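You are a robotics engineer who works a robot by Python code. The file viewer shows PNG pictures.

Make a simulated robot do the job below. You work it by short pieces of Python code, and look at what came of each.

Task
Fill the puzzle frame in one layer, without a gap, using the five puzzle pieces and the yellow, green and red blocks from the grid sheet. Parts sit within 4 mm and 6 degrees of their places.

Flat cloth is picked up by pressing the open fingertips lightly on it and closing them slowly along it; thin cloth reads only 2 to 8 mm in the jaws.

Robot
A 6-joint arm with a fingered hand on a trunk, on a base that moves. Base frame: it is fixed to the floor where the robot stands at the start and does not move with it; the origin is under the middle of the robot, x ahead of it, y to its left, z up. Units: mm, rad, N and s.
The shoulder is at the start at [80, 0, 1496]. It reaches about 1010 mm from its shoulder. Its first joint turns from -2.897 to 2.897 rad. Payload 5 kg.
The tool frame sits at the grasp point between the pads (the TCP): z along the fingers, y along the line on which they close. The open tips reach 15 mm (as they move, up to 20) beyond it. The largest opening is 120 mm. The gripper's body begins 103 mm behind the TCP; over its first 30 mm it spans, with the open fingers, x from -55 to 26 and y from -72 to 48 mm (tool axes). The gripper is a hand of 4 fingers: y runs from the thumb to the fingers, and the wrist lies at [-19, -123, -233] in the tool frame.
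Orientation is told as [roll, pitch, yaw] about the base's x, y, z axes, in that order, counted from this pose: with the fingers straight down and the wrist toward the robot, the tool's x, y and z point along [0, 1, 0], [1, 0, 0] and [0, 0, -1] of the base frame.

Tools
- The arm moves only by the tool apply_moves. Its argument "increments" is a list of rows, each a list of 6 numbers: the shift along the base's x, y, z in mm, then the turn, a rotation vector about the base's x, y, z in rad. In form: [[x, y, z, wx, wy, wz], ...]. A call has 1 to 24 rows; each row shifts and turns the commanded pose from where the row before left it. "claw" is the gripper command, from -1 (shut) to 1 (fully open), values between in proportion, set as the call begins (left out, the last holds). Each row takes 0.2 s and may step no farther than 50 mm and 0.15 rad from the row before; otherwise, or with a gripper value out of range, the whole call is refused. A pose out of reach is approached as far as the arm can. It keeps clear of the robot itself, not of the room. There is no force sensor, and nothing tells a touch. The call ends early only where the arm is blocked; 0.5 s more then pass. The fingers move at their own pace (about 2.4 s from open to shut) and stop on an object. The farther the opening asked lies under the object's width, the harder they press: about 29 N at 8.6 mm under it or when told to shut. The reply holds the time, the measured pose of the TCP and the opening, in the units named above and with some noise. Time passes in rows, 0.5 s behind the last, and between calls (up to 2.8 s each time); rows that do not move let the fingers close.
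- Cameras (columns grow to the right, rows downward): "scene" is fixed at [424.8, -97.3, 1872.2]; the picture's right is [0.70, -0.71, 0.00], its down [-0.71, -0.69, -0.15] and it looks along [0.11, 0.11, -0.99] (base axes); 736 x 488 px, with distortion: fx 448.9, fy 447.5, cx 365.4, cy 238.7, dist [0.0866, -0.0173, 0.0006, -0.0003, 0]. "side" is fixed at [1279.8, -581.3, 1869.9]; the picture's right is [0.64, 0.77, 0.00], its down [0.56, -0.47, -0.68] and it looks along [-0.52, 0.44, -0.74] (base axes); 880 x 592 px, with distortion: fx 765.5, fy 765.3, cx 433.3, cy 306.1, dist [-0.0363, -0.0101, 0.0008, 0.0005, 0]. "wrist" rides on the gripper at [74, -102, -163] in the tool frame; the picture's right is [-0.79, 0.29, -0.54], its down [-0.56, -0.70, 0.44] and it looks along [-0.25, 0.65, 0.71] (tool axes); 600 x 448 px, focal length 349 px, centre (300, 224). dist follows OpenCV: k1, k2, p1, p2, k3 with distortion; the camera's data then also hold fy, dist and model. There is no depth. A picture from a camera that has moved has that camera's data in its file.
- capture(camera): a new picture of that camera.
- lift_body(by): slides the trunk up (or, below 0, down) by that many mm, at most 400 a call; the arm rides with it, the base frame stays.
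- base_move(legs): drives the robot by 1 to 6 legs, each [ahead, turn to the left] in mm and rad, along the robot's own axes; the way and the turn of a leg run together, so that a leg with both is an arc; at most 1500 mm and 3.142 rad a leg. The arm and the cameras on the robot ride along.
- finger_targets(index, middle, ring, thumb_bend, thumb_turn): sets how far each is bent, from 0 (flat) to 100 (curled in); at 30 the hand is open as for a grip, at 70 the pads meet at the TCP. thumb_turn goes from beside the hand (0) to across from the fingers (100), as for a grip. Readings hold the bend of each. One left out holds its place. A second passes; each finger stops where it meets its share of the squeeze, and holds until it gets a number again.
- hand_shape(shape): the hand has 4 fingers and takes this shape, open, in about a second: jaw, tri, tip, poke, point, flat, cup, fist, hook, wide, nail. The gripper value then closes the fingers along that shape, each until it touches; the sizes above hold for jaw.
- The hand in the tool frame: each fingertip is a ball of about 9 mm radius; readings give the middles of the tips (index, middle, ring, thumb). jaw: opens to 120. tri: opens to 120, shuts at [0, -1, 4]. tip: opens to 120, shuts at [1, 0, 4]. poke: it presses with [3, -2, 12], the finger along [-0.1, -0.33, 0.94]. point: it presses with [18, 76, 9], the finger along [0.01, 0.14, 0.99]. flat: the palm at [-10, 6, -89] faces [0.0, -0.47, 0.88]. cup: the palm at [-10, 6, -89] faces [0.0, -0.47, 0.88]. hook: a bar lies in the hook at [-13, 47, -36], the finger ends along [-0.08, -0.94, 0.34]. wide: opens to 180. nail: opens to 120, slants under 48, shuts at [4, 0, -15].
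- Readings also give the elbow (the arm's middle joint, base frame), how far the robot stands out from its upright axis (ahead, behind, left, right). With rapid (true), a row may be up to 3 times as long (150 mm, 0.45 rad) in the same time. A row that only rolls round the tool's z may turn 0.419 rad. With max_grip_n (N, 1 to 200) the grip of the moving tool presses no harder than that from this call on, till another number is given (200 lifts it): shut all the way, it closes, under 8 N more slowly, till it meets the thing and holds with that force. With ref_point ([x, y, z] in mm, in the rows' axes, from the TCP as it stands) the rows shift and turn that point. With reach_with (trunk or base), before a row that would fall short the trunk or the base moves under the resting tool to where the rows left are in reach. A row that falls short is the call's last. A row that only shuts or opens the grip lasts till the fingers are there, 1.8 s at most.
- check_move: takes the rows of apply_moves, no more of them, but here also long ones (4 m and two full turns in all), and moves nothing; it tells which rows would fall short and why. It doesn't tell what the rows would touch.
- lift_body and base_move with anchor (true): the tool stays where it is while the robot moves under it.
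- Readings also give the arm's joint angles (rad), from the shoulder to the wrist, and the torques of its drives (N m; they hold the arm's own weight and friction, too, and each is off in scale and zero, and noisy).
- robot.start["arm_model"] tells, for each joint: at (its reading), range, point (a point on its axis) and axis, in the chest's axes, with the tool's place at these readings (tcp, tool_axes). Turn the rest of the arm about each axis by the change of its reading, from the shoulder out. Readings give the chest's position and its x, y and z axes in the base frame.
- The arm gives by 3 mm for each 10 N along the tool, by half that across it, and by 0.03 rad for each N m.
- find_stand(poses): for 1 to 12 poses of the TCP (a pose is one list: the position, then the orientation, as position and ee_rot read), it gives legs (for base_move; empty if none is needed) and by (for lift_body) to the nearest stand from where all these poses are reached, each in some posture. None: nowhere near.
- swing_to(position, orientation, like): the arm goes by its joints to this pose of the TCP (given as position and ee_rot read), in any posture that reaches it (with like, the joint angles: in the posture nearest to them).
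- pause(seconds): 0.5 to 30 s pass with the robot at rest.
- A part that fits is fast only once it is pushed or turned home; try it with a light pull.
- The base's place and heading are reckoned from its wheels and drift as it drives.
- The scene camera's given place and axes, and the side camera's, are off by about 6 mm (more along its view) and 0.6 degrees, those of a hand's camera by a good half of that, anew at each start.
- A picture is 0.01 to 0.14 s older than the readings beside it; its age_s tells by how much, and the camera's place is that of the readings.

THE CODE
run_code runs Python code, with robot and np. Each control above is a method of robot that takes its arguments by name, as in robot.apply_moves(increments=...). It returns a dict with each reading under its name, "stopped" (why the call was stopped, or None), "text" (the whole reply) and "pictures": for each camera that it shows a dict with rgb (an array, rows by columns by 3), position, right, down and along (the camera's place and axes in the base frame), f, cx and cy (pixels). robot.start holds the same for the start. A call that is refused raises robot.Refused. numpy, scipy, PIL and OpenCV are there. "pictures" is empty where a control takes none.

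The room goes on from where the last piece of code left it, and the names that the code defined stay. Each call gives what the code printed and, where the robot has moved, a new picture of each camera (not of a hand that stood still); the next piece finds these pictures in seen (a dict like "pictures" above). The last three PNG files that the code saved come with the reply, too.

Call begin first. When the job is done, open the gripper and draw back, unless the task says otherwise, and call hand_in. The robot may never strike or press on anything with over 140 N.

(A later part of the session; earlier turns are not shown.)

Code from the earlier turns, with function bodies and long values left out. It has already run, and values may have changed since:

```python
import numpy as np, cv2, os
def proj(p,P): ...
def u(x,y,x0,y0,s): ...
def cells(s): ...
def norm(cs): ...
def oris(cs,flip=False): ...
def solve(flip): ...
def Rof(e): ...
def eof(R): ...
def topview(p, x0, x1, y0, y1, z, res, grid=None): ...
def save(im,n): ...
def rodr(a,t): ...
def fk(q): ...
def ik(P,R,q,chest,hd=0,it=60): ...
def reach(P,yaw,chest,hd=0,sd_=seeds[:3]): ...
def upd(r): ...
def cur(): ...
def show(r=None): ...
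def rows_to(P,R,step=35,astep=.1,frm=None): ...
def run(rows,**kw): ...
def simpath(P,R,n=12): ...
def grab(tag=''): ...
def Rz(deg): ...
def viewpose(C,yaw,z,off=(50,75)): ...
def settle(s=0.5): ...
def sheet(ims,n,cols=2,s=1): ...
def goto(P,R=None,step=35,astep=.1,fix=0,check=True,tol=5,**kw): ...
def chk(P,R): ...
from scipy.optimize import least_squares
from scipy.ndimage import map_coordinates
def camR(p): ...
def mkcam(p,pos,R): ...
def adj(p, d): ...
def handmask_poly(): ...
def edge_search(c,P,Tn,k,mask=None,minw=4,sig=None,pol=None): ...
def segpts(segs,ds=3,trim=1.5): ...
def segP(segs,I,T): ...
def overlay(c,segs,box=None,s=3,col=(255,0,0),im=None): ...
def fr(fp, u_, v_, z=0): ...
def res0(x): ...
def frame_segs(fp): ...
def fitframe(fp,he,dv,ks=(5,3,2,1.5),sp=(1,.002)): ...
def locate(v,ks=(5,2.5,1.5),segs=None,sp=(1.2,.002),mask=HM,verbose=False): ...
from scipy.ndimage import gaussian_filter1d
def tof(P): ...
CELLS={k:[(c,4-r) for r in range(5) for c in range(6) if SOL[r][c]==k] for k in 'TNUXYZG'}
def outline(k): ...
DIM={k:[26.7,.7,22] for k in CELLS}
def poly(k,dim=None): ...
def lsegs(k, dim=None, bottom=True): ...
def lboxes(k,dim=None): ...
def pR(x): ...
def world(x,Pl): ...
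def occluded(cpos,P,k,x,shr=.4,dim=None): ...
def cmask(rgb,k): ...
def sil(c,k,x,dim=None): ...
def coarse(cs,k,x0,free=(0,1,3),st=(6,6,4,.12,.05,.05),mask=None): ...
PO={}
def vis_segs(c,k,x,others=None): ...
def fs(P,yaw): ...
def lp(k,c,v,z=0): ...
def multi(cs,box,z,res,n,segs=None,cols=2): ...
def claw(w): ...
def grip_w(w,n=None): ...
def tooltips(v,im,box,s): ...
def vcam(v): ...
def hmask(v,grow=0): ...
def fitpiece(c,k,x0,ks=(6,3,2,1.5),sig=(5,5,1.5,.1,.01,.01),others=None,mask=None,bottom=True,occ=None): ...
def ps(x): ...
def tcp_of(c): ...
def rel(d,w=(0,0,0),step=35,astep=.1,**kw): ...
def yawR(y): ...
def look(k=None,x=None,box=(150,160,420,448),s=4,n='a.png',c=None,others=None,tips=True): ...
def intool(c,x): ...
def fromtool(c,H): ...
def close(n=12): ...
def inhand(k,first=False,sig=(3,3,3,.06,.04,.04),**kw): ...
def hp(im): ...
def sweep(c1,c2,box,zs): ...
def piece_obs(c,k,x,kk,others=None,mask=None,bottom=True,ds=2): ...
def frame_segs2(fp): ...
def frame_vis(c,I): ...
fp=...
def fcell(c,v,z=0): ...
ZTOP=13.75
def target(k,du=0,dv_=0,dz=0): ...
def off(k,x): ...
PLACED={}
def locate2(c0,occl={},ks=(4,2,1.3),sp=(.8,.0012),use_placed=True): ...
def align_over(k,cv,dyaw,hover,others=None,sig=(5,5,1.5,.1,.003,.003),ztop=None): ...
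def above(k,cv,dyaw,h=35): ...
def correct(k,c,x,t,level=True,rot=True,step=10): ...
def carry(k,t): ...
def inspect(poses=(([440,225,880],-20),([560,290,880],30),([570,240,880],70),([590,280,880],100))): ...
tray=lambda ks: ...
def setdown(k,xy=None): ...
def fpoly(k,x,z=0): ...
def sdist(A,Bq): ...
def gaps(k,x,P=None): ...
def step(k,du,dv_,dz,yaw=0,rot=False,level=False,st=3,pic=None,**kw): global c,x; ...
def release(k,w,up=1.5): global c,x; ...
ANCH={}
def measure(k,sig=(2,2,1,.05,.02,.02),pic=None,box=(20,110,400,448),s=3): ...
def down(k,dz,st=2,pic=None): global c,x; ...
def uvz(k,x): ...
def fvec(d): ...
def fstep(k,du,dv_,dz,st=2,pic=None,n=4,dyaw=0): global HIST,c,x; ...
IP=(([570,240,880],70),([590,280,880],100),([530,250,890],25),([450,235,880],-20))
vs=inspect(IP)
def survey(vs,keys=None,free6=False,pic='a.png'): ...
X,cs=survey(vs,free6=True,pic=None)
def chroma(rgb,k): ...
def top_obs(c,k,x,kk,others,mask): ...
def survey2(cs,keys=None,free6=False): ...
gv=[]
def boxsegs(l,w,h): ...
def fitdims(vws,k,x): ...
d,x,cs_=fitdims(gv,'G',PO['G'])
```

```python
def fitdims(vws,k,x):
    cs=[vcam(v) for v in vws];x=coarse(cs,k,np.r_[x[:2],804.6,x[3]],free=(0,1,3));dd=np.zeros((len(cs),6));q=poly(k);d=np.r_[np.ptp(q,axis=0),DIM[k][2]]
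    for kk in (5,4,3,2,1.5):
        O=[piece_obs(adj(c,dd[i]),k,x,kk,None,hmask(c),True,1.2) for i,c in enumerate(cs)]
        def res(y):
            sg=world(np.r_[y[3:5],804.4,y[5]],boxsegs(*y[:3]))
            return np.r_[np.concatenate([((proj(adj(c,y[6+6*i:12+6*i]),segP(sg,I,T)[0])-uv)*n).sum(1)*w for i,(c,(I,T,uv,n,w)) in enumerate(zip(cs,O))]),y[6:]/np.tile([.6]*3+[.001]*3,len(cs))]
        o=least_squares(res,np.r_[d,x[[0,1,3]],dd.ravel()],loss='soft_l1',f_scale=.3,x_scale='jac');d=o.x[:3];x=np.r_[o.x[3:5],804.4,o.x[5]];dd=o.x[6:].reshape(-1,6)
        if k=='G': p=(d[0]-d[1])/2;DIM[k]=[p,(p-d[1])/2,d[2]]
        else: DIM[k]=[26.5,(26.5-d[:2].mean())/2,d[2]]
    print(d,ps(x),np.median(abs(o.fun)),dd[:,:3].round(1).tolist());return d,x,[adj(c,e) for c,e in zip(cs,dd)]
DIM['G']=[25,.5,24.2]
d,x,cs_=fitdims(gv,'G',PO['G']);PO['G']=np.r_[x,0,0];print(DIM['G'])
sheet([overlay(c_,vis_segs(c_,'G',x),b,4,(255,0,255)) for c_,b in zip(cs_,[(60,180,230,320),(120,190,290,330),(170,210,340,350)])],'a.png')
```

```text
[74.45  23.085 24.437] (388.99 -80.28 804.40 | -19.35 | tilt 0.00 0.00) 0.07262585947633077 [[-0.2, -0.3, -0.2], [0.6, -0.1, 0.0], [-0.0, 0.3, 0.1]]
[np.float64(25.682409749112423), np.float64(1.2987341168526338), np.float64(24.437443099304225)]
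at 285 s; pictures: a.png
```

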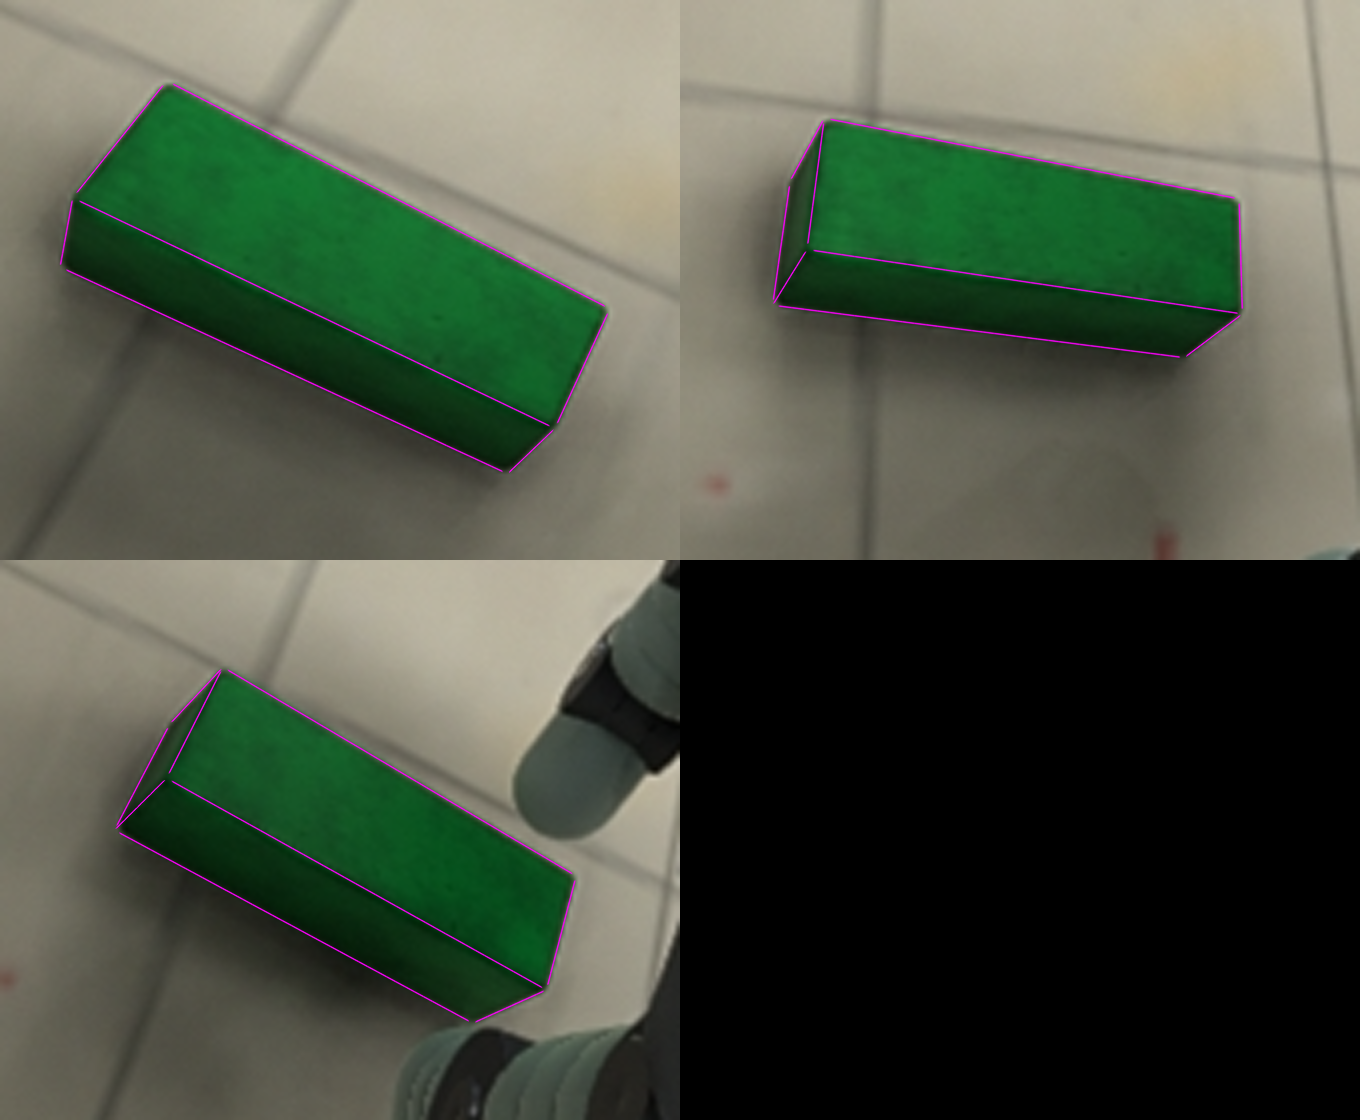

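```python
PHYS={k:[26.5,.75,25] for k in CELLS};PHYS['G']=[25.2,.3,25]
def fpoly(k,x,z=0):
    q=poly(k,PHYS[k]);return np.array([tof(p)[:2] for p in world(x,np.c_[q,np.full(len(q),z)])])
grip_w(38);above('G',(3,0),90,32)
align_over('G',(3,0),90,15,ztop=804.4);align_over('G',(3,0),90,-6.3,ztop=804.4)
c0_=vcam(grab());x=fitpiece(c0_,'G',np.r_[PO['G'][:2],804.4,PO['G'][3],0,0],sig=(5,5,1,.1,.003,.003));print(ps(x),intool(c0_,x)[0]);PO['G']=x
close(14);c,x=inhand('G',True,sig=(3,3,.5,.06,.02,.02));look('G',x,c=c,s=3)
rel([0,0,8],step=4);rel([0,0,32],step=14);settle();c,x=inhand('G',sig=(3,3,.5,.06,.03,.03));look('G',x,c=c,s=3,n='b.png')
```

```text
fit (388.41 -80.47 804.07 | -19.29 | tilt 0.00 -0.01) (167, 0.04, 1.0) move [  0.809   0.7   -11.584] [ 0. -0. -0.]
fit (388.93 -79.78 803.68 | -19.32 | tilt 0.01 -0.01) (159, 0.04, 1.0) move [ -0.273  -0.323 -21.821] [-0. -0. -0.]
(389.60 -79.77 804.08 | -19.44 | tilt 0.01 -0.02) [ 0.604 -0.074 -2.396]
width 21.1 tips [1.6, 19.3, 5.4] [-0.1, -20.5, 3.5]
held (389.79 -79.01 804.10 | -17.93 | tilt -0.03 -0.59) (127, 0.05, 1.0) in tool [ 0.655  0.663 -2.423] w 21.1
held (388.56 -78.12 844.22 | -19.68 | tilt -1.06 -0.61) (127, 0.06, 1.0) in tool [ 1.135  0.871 -2.482] w 22.3
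at 294 s; pictures: scene, wrist, side, a.png, b.png
```

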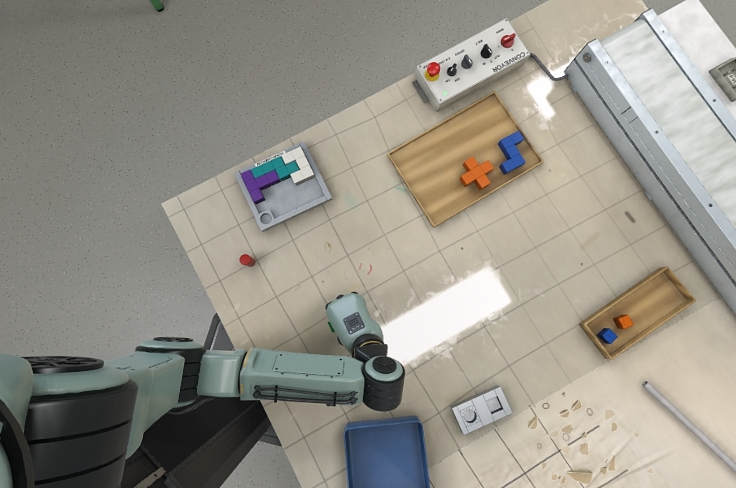

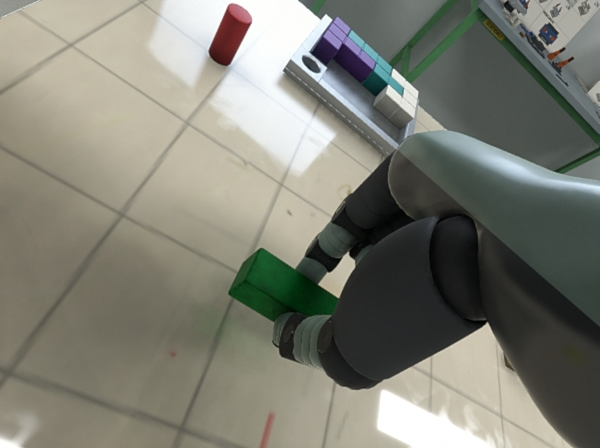

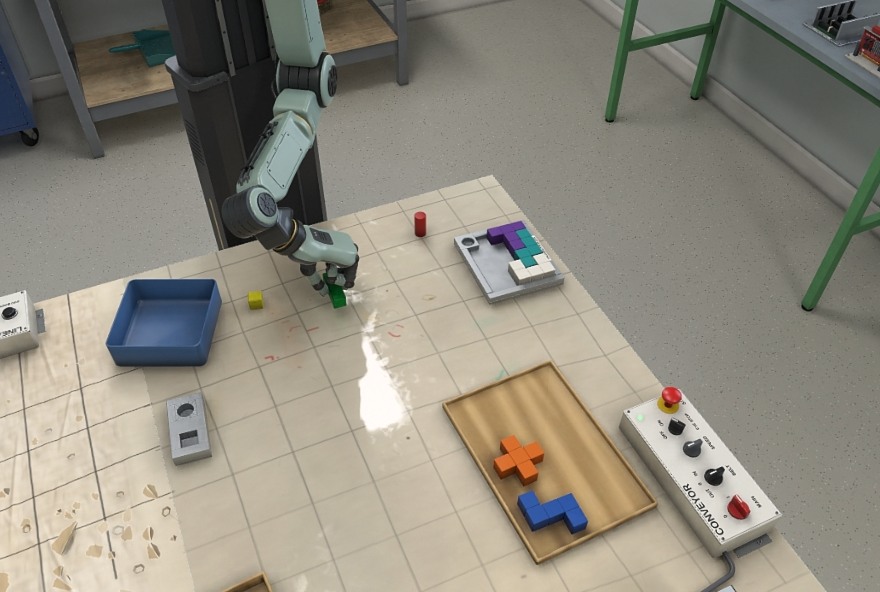

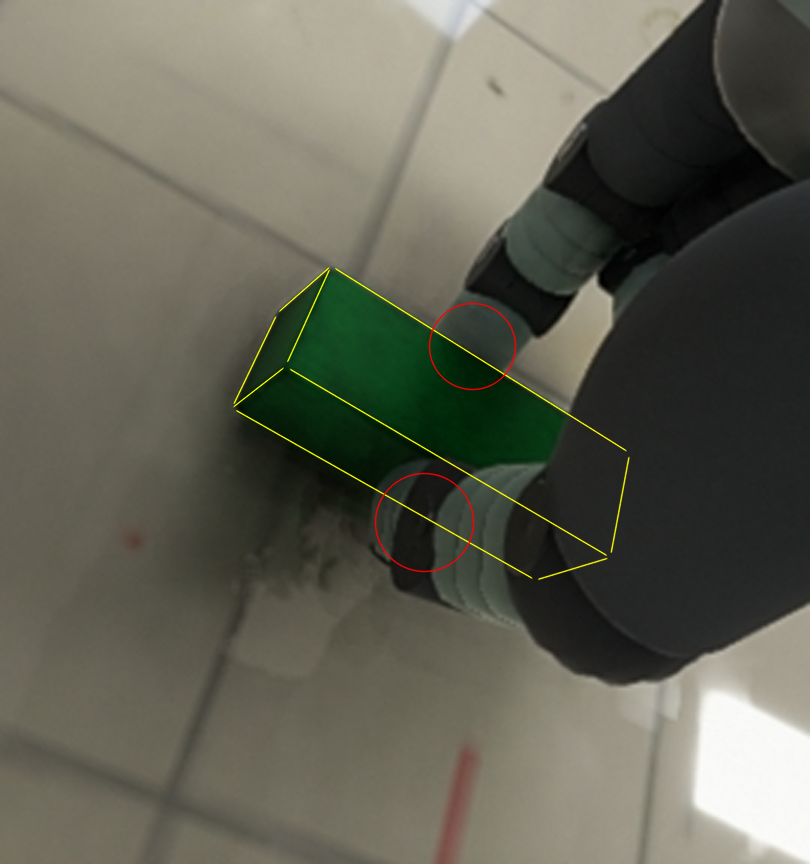

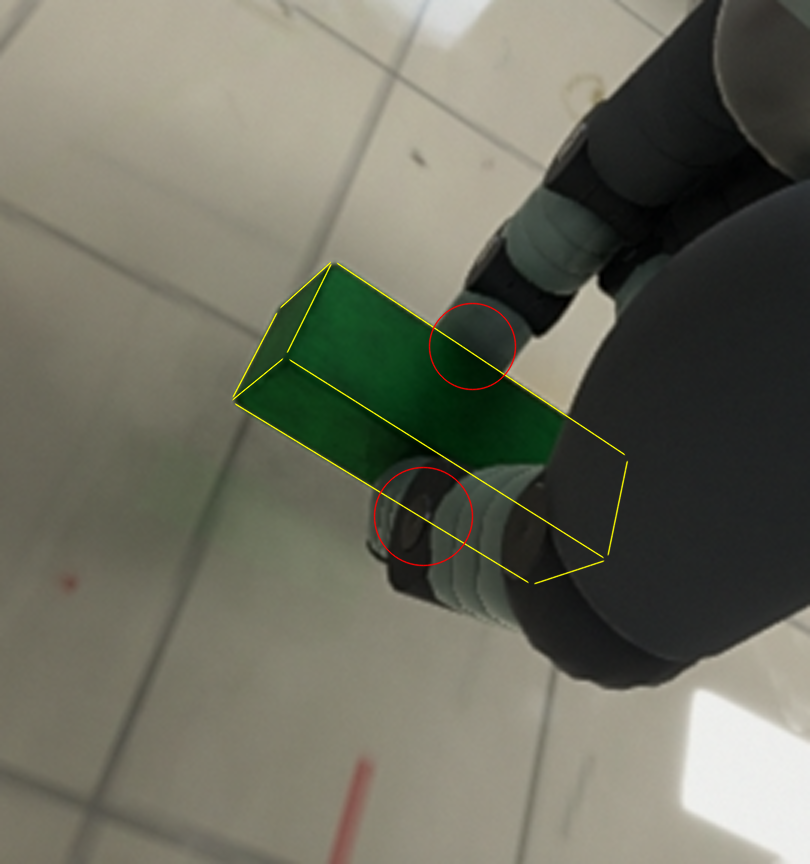

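```python
ANCH['G']=-2.5
goto([580,-50,850],65,step=25);goto([590,170,850],70.5,step=25)
t=target('G',0,0,35);print(chk(t[:3],70.5),chk(t[:3]-[0,0,35],70.5),simpath(t[:3],yawR(70.5)))
settle();inhand('G',sig=(3,3,.5,.06,.03,.03))
```

```text
None None (np.True_, np.float64(0.7), 1112, np.float64(0.02), array([-0.289, -0.202,  0.   ,  1.789,  0.545, -1.224, -1.037]))
held (590.06 171.64 855.37 | -19.85 | tilt -0.57 -0.43) (141, 0.08, 0.99) in tool [ 0.827  0.686 -2.522] w 22.0
at 299 s; pictures: scene, wrist, side
```

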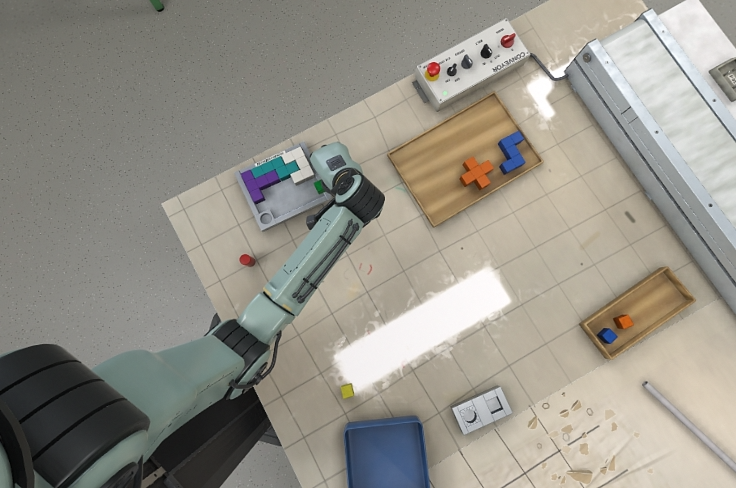

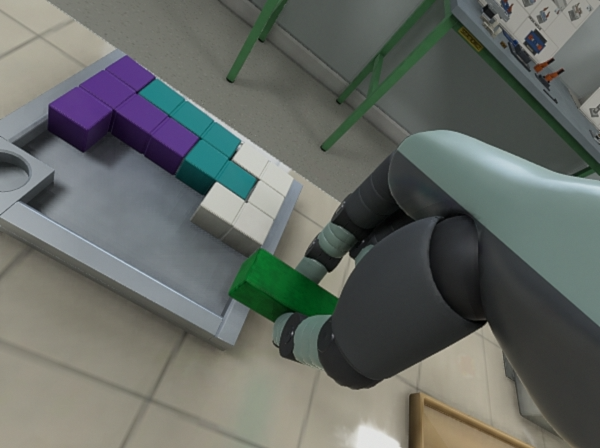

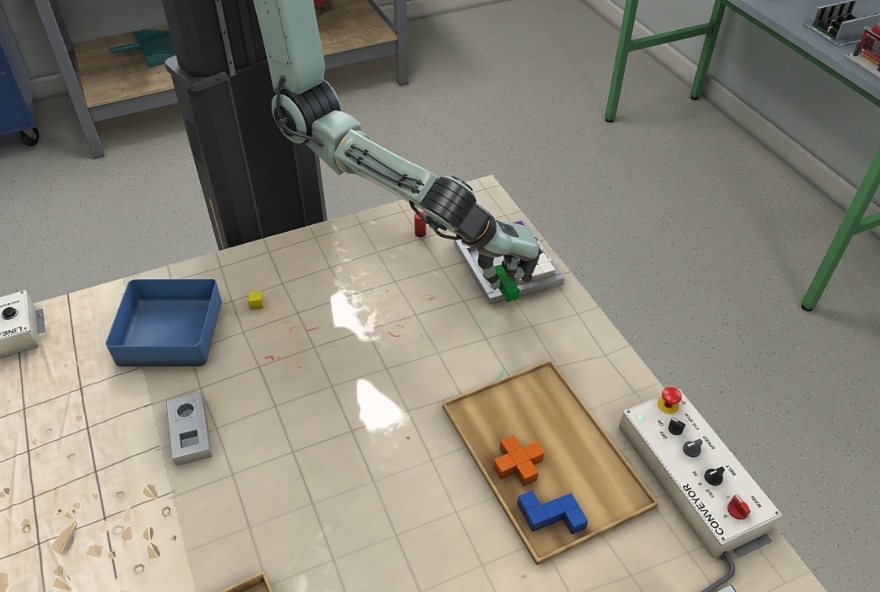

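```python
SG=(2,2,.5,.05,.02,.02)
carry('G',target('G',0,0,35));c,x=measure('G',sig=SG)
step('G',0,0,20,rot=True,level=False,st=6,sig=SG);HIST=[uvz('G',x)]
fstep('G',0,0,14,pic='a.png')
```

```text
G du -1.57 dv -1.27 dz 34.48 yaw 0.38 tilt -0.59 -0.33 (142, 0.06, 1.0) frame (264, 514, 0.16) [-0.3  0.2 -0. ] tool raw [ 0.92  0.64 -2.47]
G du -0.70 dv 0.18 dz 19.25 yaw -0.17 tilt -0.60 -0.35 (142, 0.06, 1.0) frame (233, 476, 0.14) [ 0.3  0.4 -0.2] tool raw [ 0.95  0.59 -2.5 ]
   gaps {'r4': 1.07} tcp z 829.8
G du 0.52 dv 0.67 dz 14.17 yaw -0.09 tilt -0.60 -0.33 (142, 0.06, 1.0) frame (226, 467, 0.17) [ 0.2 -0.1 -0.8] tool raw [ 0.96  0.57 -2.56]
   gaps {'r4': 1.62} tcp z 824.7 w 22.0
at 304 s; pictures: scene, wrist, side, a.png
```

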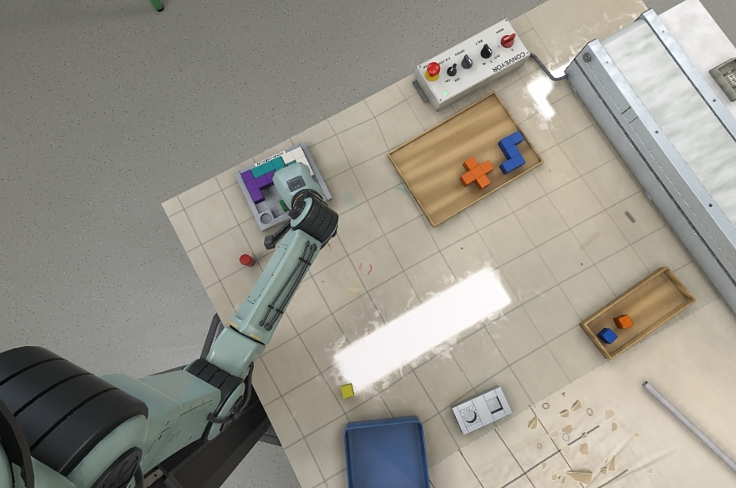

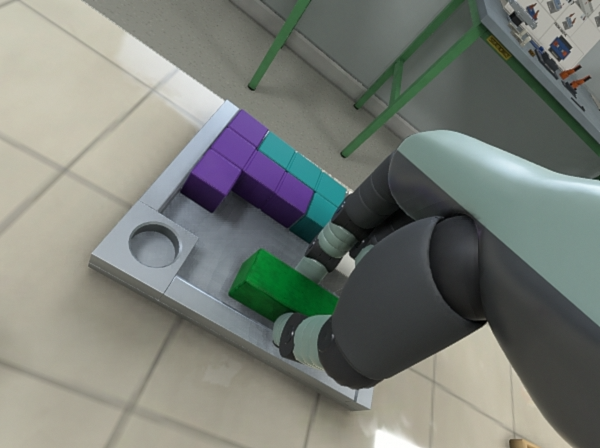

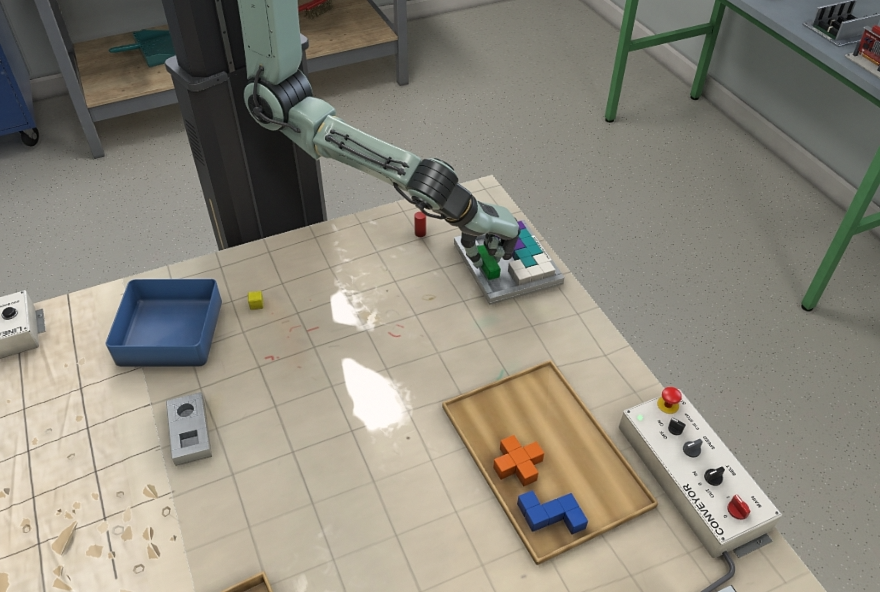

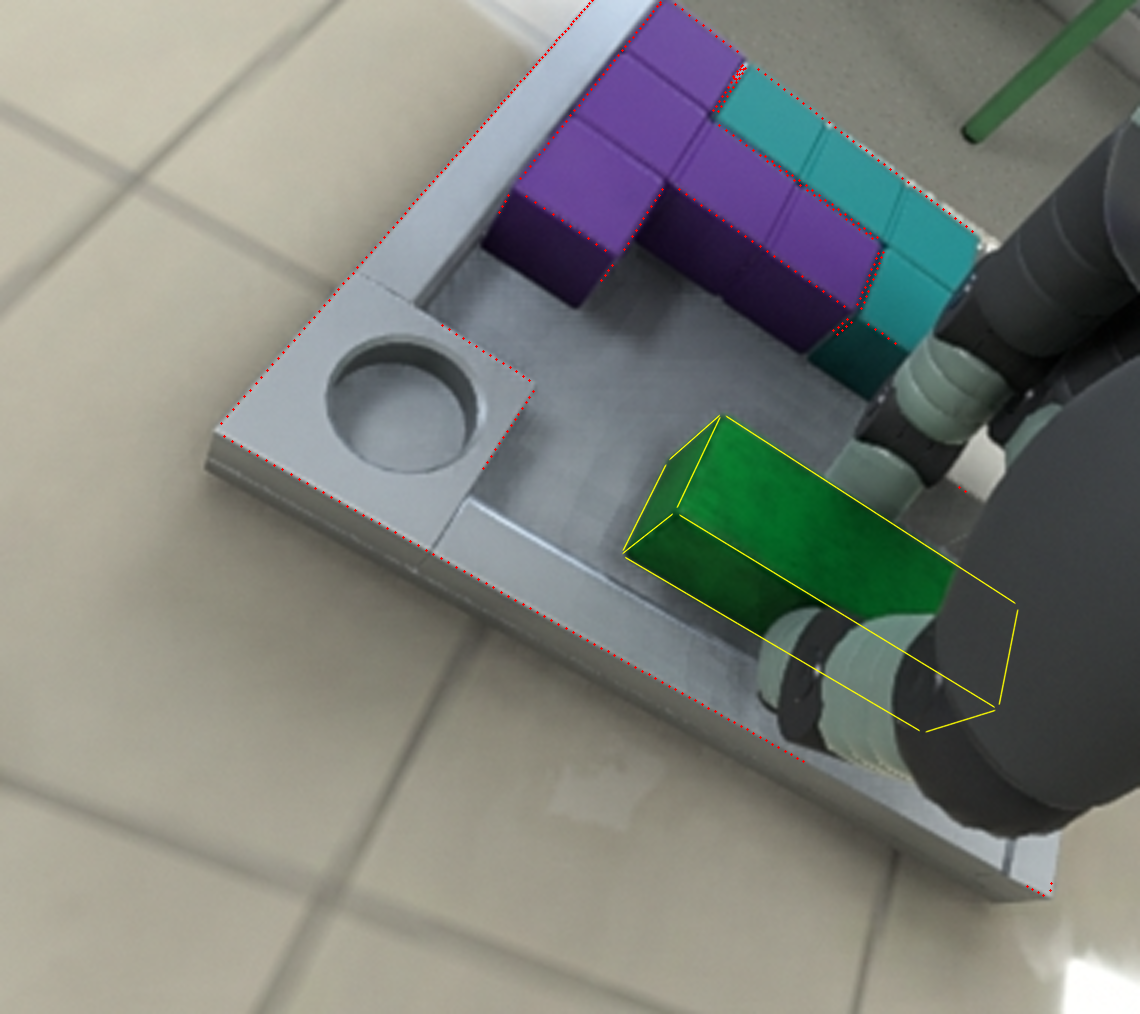

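```python
fstep('G',0,-.2,5.7)
if uvz('G',x)[1]>0: fstep('G',0,-.7,5.5)
del ANCH['G']
release('G',33,up=0);grip_w(36,12)
def resurvey(poses=IP,pic='a.png',free6=False):
    global vs,cs
    vs=inspect(poses);cs=[locate2(vcam(v),use_placed=False) for v in vs];print('cam corr',[(camR(c_)@c_['d'][:3]).round(1).tolist() for c_ in cs])
    if free6: survey2(cs,free6=True);print()
    PLACED.update(survey2(cs))
    for k in PLACED: print(k,gaps(k,PLACED[k]))
    ims=[]
    for c_ in cs:
        U_,V_=np.meshgrid(np.arange(-5,195,.27),np.arange(168,-8,-.27));uv=proj(c_,fr(fp,U_.ravel(),V_.ravel(),np.full(U_.size,ZTOP)).T).reshape(U_.shape+(2,)).astype(np.float32)
        im=cv2.remap(c_['rgb'],uv[...,0],uv[...,1],cv2.INTER_CUBIC)
        for k,X_ in PLACED.items():
            q=np.array([tof(p) for p in world(X_,np.c_[poly(k),np.zeros(len(poly(k)))])]);cv2.polylines(im,[(np.c_[(q[:,0]+5)/.27,(168-q[:,1])/.27]*16).astype(np.int32)],True,(255,255,0),1,cv2.LINE_AA,4)
        ims.append(im)
    sheet(ims,pic)
IP=(([560,200,880],70),([600,250,880],100),([550,215,890],25),([470,200,885],-25))
resurvey(IP)
```

```text
G du 0.36 dv 0.10 dz 5.81 yaw -0.17 tilt -0.57 -0.37 (96, 0.06, 1.0) frame (215, 450, 0.12) [ 0.7  0.3 -0.2] tool raw [ 0.99  0.54 -2.5 ]
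   gaps {'r4': 1.01} tcp z 816.3 w 22.0
G du 0.94 dv -0.64 dz 5.57 yaw -0.51 tilt -0.04 -0.22 (97, 0.09, 1.0) frame (211, 446, 0.13) [ 0.4 -0.1 -0. ] tool raw [ 0.82  0.54 -2.59]
   gaps {'r4': 0.28} tcp z 816.1 w 22.7
G du 1.01 dv -1.74 dz 0.19 yaw -0.07 tilt 0.13 -0.01 (111, 0.07, 1.0) frame (208, 443, 0.13) [ 0.5 -0.1 -0.1] tool raw [0.84 0.03 3.06]
cam corr [[0.1, 0.2, 0.1], [-1.5, -0.2, 0.2], [0.0, -0.2, -0.4], [-0.2, 0.5, -0.1]]
T du -0.44 dv -0.16 dz -0.10 yaw -0.17 tilt 0.00 0.00 bias 0.33 med 0.24 n 670
N du -0.77 dv -0.43 dz -0.10 yaw 0.31 tilt 0.00 0.00 bias -0.01 med 0.19 n 712
U du 0.14 dv 0.31 dz -0.10 yaw -0.26 tilt 0.00 0.00 bias -0.17 med 0.14 n 706
G du 1.42 dv -1.38 dz -0.10 yaw 0.07 tilt 0.00 0.00 bias -0.30 med 0.67 n 461
T {'c0': 0.67, 'r0': 1.15, 'N': 0.93}
N {'r0': 1.38, 'T': 0.93, 'U': 0.78}
U {'c5': 0.9, 'r0': 0.65, 'N': 0.78}
G {'r4': -0.15}
at 322 s; pictures: scene, wrist, side, a.png
```

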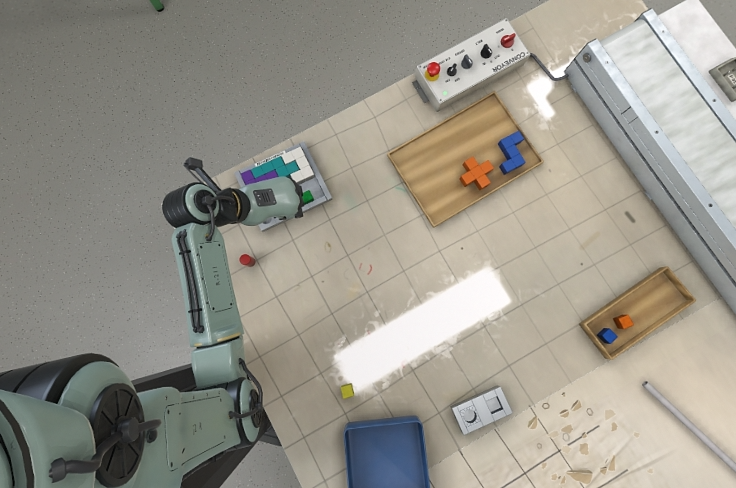

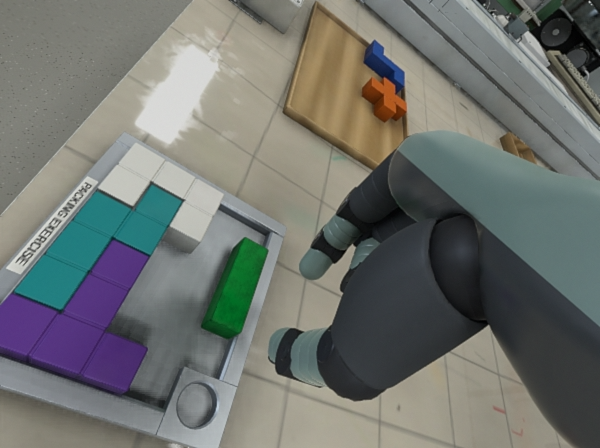

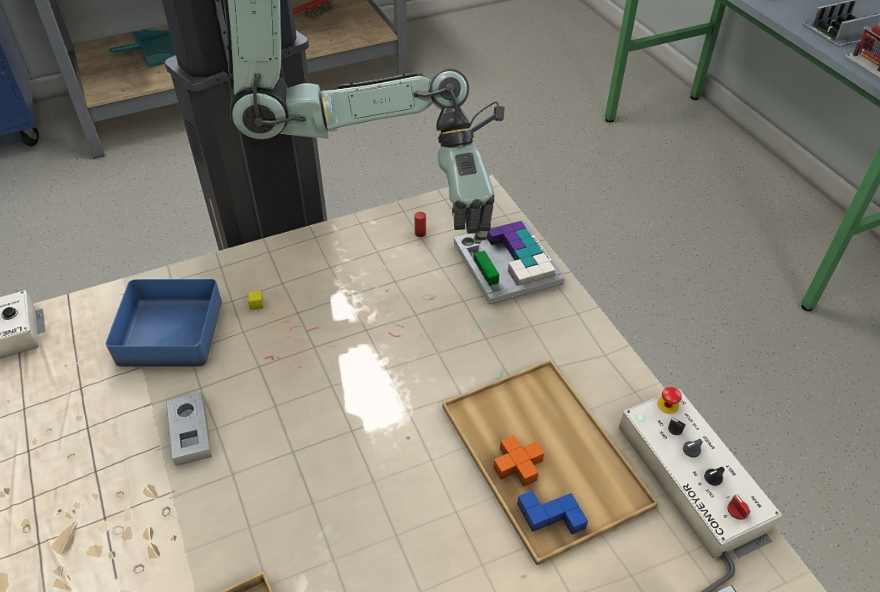

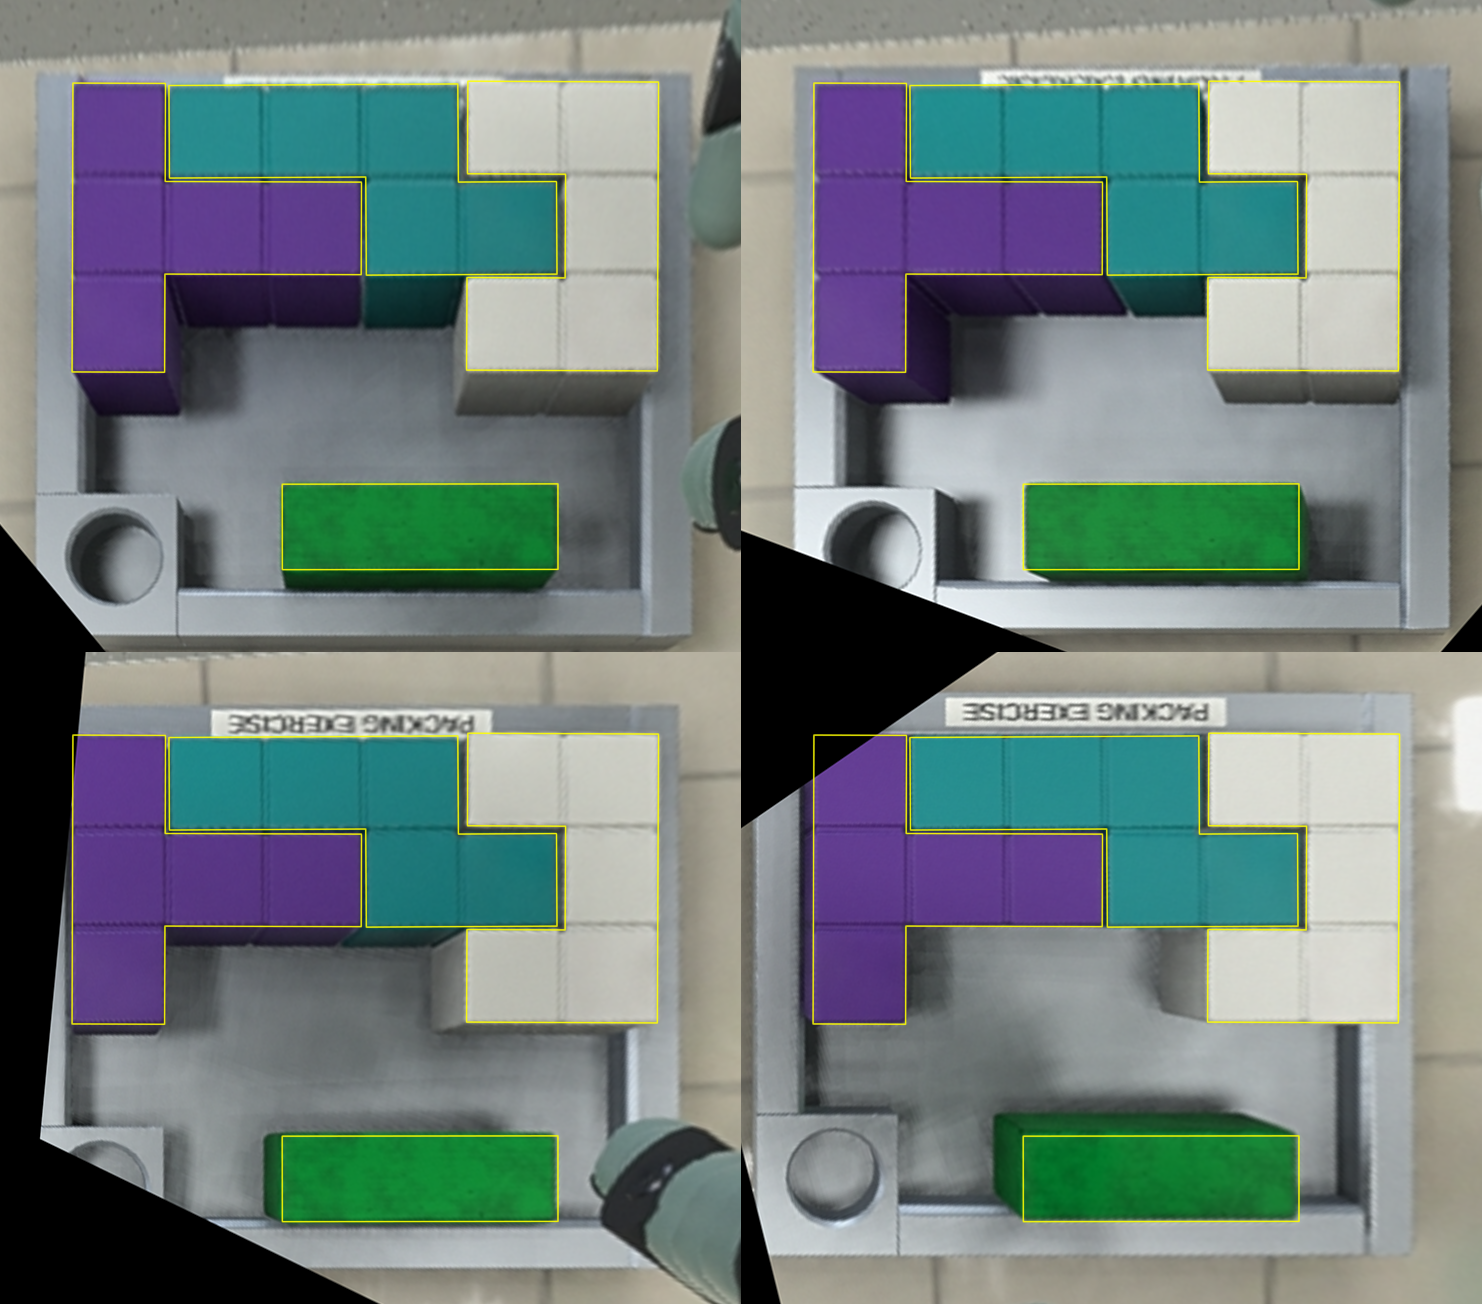

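```python
goto([650,100,890],-18);goto([780,-40,890],-18)
upd(robot.lift_body(by=-190,anchor=True));grip_w(36)
above('Z',(4,1),-90,38);show()
align_over('Z',(4,1),-90,15,tray('X'),ztop=808.8);align_over('Z',(4,1),-90,-6.5,tray('X'),ztop=808.8)
look('Z',PO['Z'],box=(130,130,420,448),s=3,others=tray('X'));show()
```

```text
t 331.9 P [963.0, -78.7, 845.0] rot [ -0.11   0.11 -17.88] w 38.1 q [0.091, 0.745, 0.0, 1.002, -0.148, -1.119, 0.241] elb [498.5, -27.8, 1057.1] chest [117.2, -0.6, 1330.9]
fit (962.94 -79.72 809.65 | 72.20 | tilt -0.01 -0.00) (278, 0.11, 0.97) move [  1.211  -1.418 -17.418] [ 0. -0.  0.]
fit (963.52 -81.44 809.80 | 72.13 | tilt -0.01 -0.00) (252, 0.1, 0.97) move [ -0.462   0.261 -21.426] [ 0. -0.  0.]
t 334.5 P [965.1, -82.4, 808.1] rot [ -0.11   0.11 -17.88] w 38.1 q [0.094, 0.75, 0.0, 0.881, -0.155, -1.004, 0.257] elb [501.8, -32.4, 1061.5] chest [117.1, -0.6, 1330.9]
at 334 s; pictures: scene, wrist, side, a.png
```

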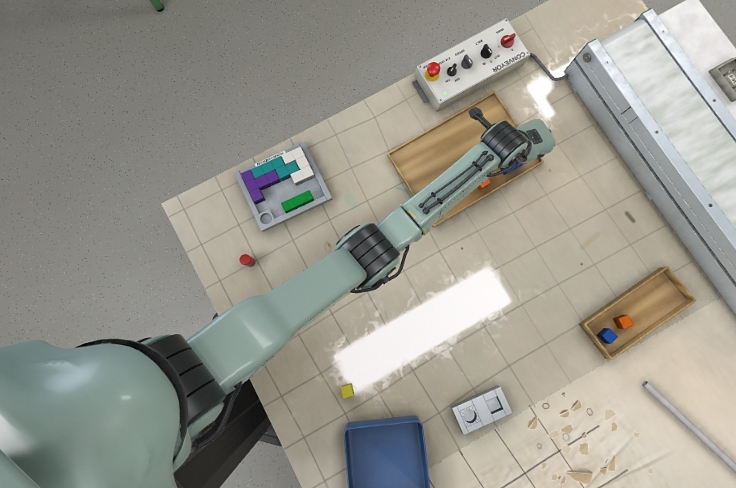

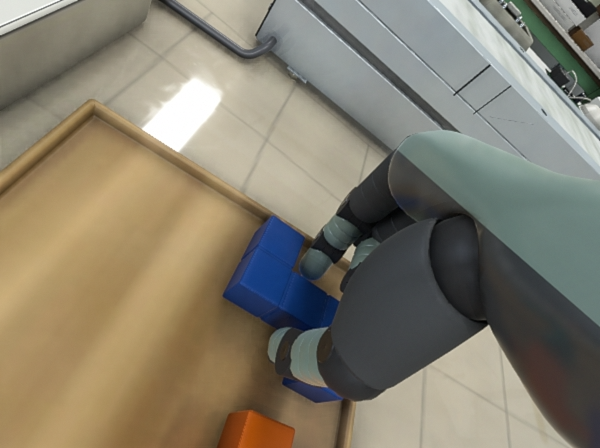

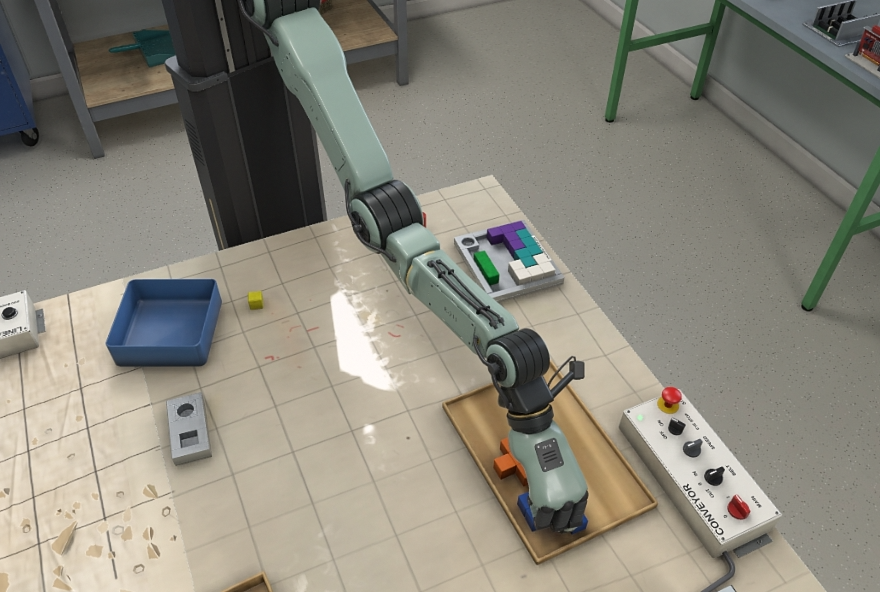

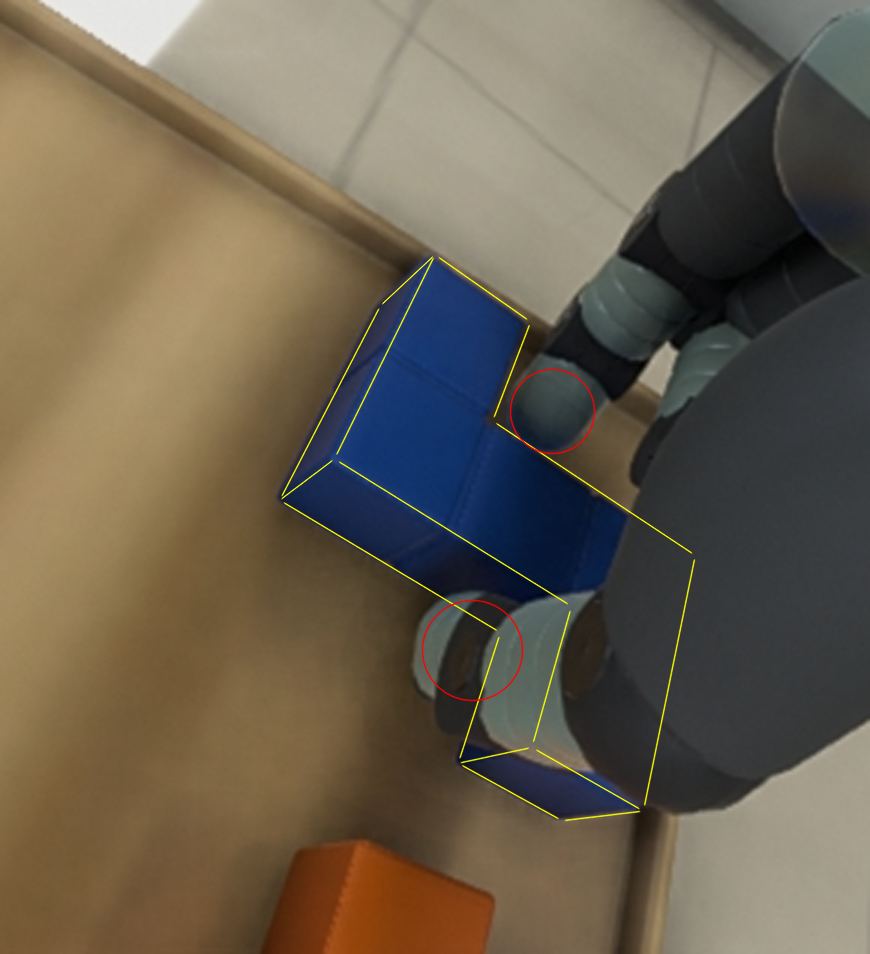

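```python
close(14);c,x=inhand('Z',True,others=tray('X'))
rel([0,0,8],step=4);rel([0,0,46],step=14);settle();c,x=inhand('Z')
goto([760,-30,860],-30);goto([615,10,850],-50);setdown('Z');grip_w(34);rel([0,0,42],step=14)
upd(robot.lift_body(by=90,anchor=True));grip_w(92)
above('Z',(4,1),0,36);show()
align_over('Z',(4,1),0,15,ztop=804.7);align_over('Z',(4,1),0,-5.3,ztop=804.7)
c0_=vcam(grab());x=fitpiece(c0_,'Z',np.r_[PO['Z'][:2],804.7,PO['Z'][3],0,0],sig=(5,5,1,.1,.003,.003));print(ps(x),intool(c0_,x)[0],tcp_of(c0_)[0]);PO['Z']=x
close(14);c,x=inhand('Z',True,sig=(3,3,.7,.06,.02,.02));look('Z',x,c=c,s=3)
```

```text
width 23.0 tips [1.1, 18.4, 4.2] [-0.6, -20.6, 3.3]
held (965.20 -81.19 808.83 | 73.61 | tilt 0.16 0.11) (191, 0.11, 0.98) in tool [ 0.909  0.736 -1.414] w 23.0
held (965.11 -81.63 863.25 | 73.07 | tilt 1.09 0.90) (203, 0.11, 0.95) in tool [ 1.218  0.855 -1.84 ] w 22.9
held (617.99 9.70 853.75 | 39.72 | tilt 1.80 0.78) (222, 0.1, 0.97) in tool [ 1.678  0.964 -1.657] w 22.9
held (616.54 9.69 804.49 | 39.75 | tilt 0.78 0.27) (215, 0.1, 0.98) in tool [ 1.586  0.779 -1.829] w 22.9
t 355.9 P [616.8, 10.1, 841.3] rot [ 0.4   0.   39.48] w 93.4 q [0.241, -0.065, 0.0, 1.937, 0.51, -1.47, -0.876] elb [205.9, -5.6, 1009.8] chest [116.6, -0.1, 1418.5]
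fit (616.05 9.35 804.24 | 40.03 | tilt -0.03 -0.03) (335, 0.1, 0.99) move [ -0.28   -0.722 -17.845] [-0.308 -0.256  0.549]
fit (616.41 9.74 803.94 | 39.86 | tilt -0.03 -0.03) (310, 0.08, 0.97) move [ -0.238  -0.308 -19.563] [ 0.  0. -0.]
(616.86 8.98 804.19 | 39.85 | tilt -0.01 -0.03) [ 0.382  0.485 -0.228] [616.739   8.379 803.96 ]
width 72.2 tips [-0.4, 45.4, 4.5] [0.2, -46.4, 3.9]
held (617.33 9.55 804.17 | 39.80 | tilt -0.00 -0.20) (257, 0.09, 0.97) in tool [ 0.363  1.21  -0.347] w 72.2
at 361 s; pictures: scene, wrist, side, a.png
```

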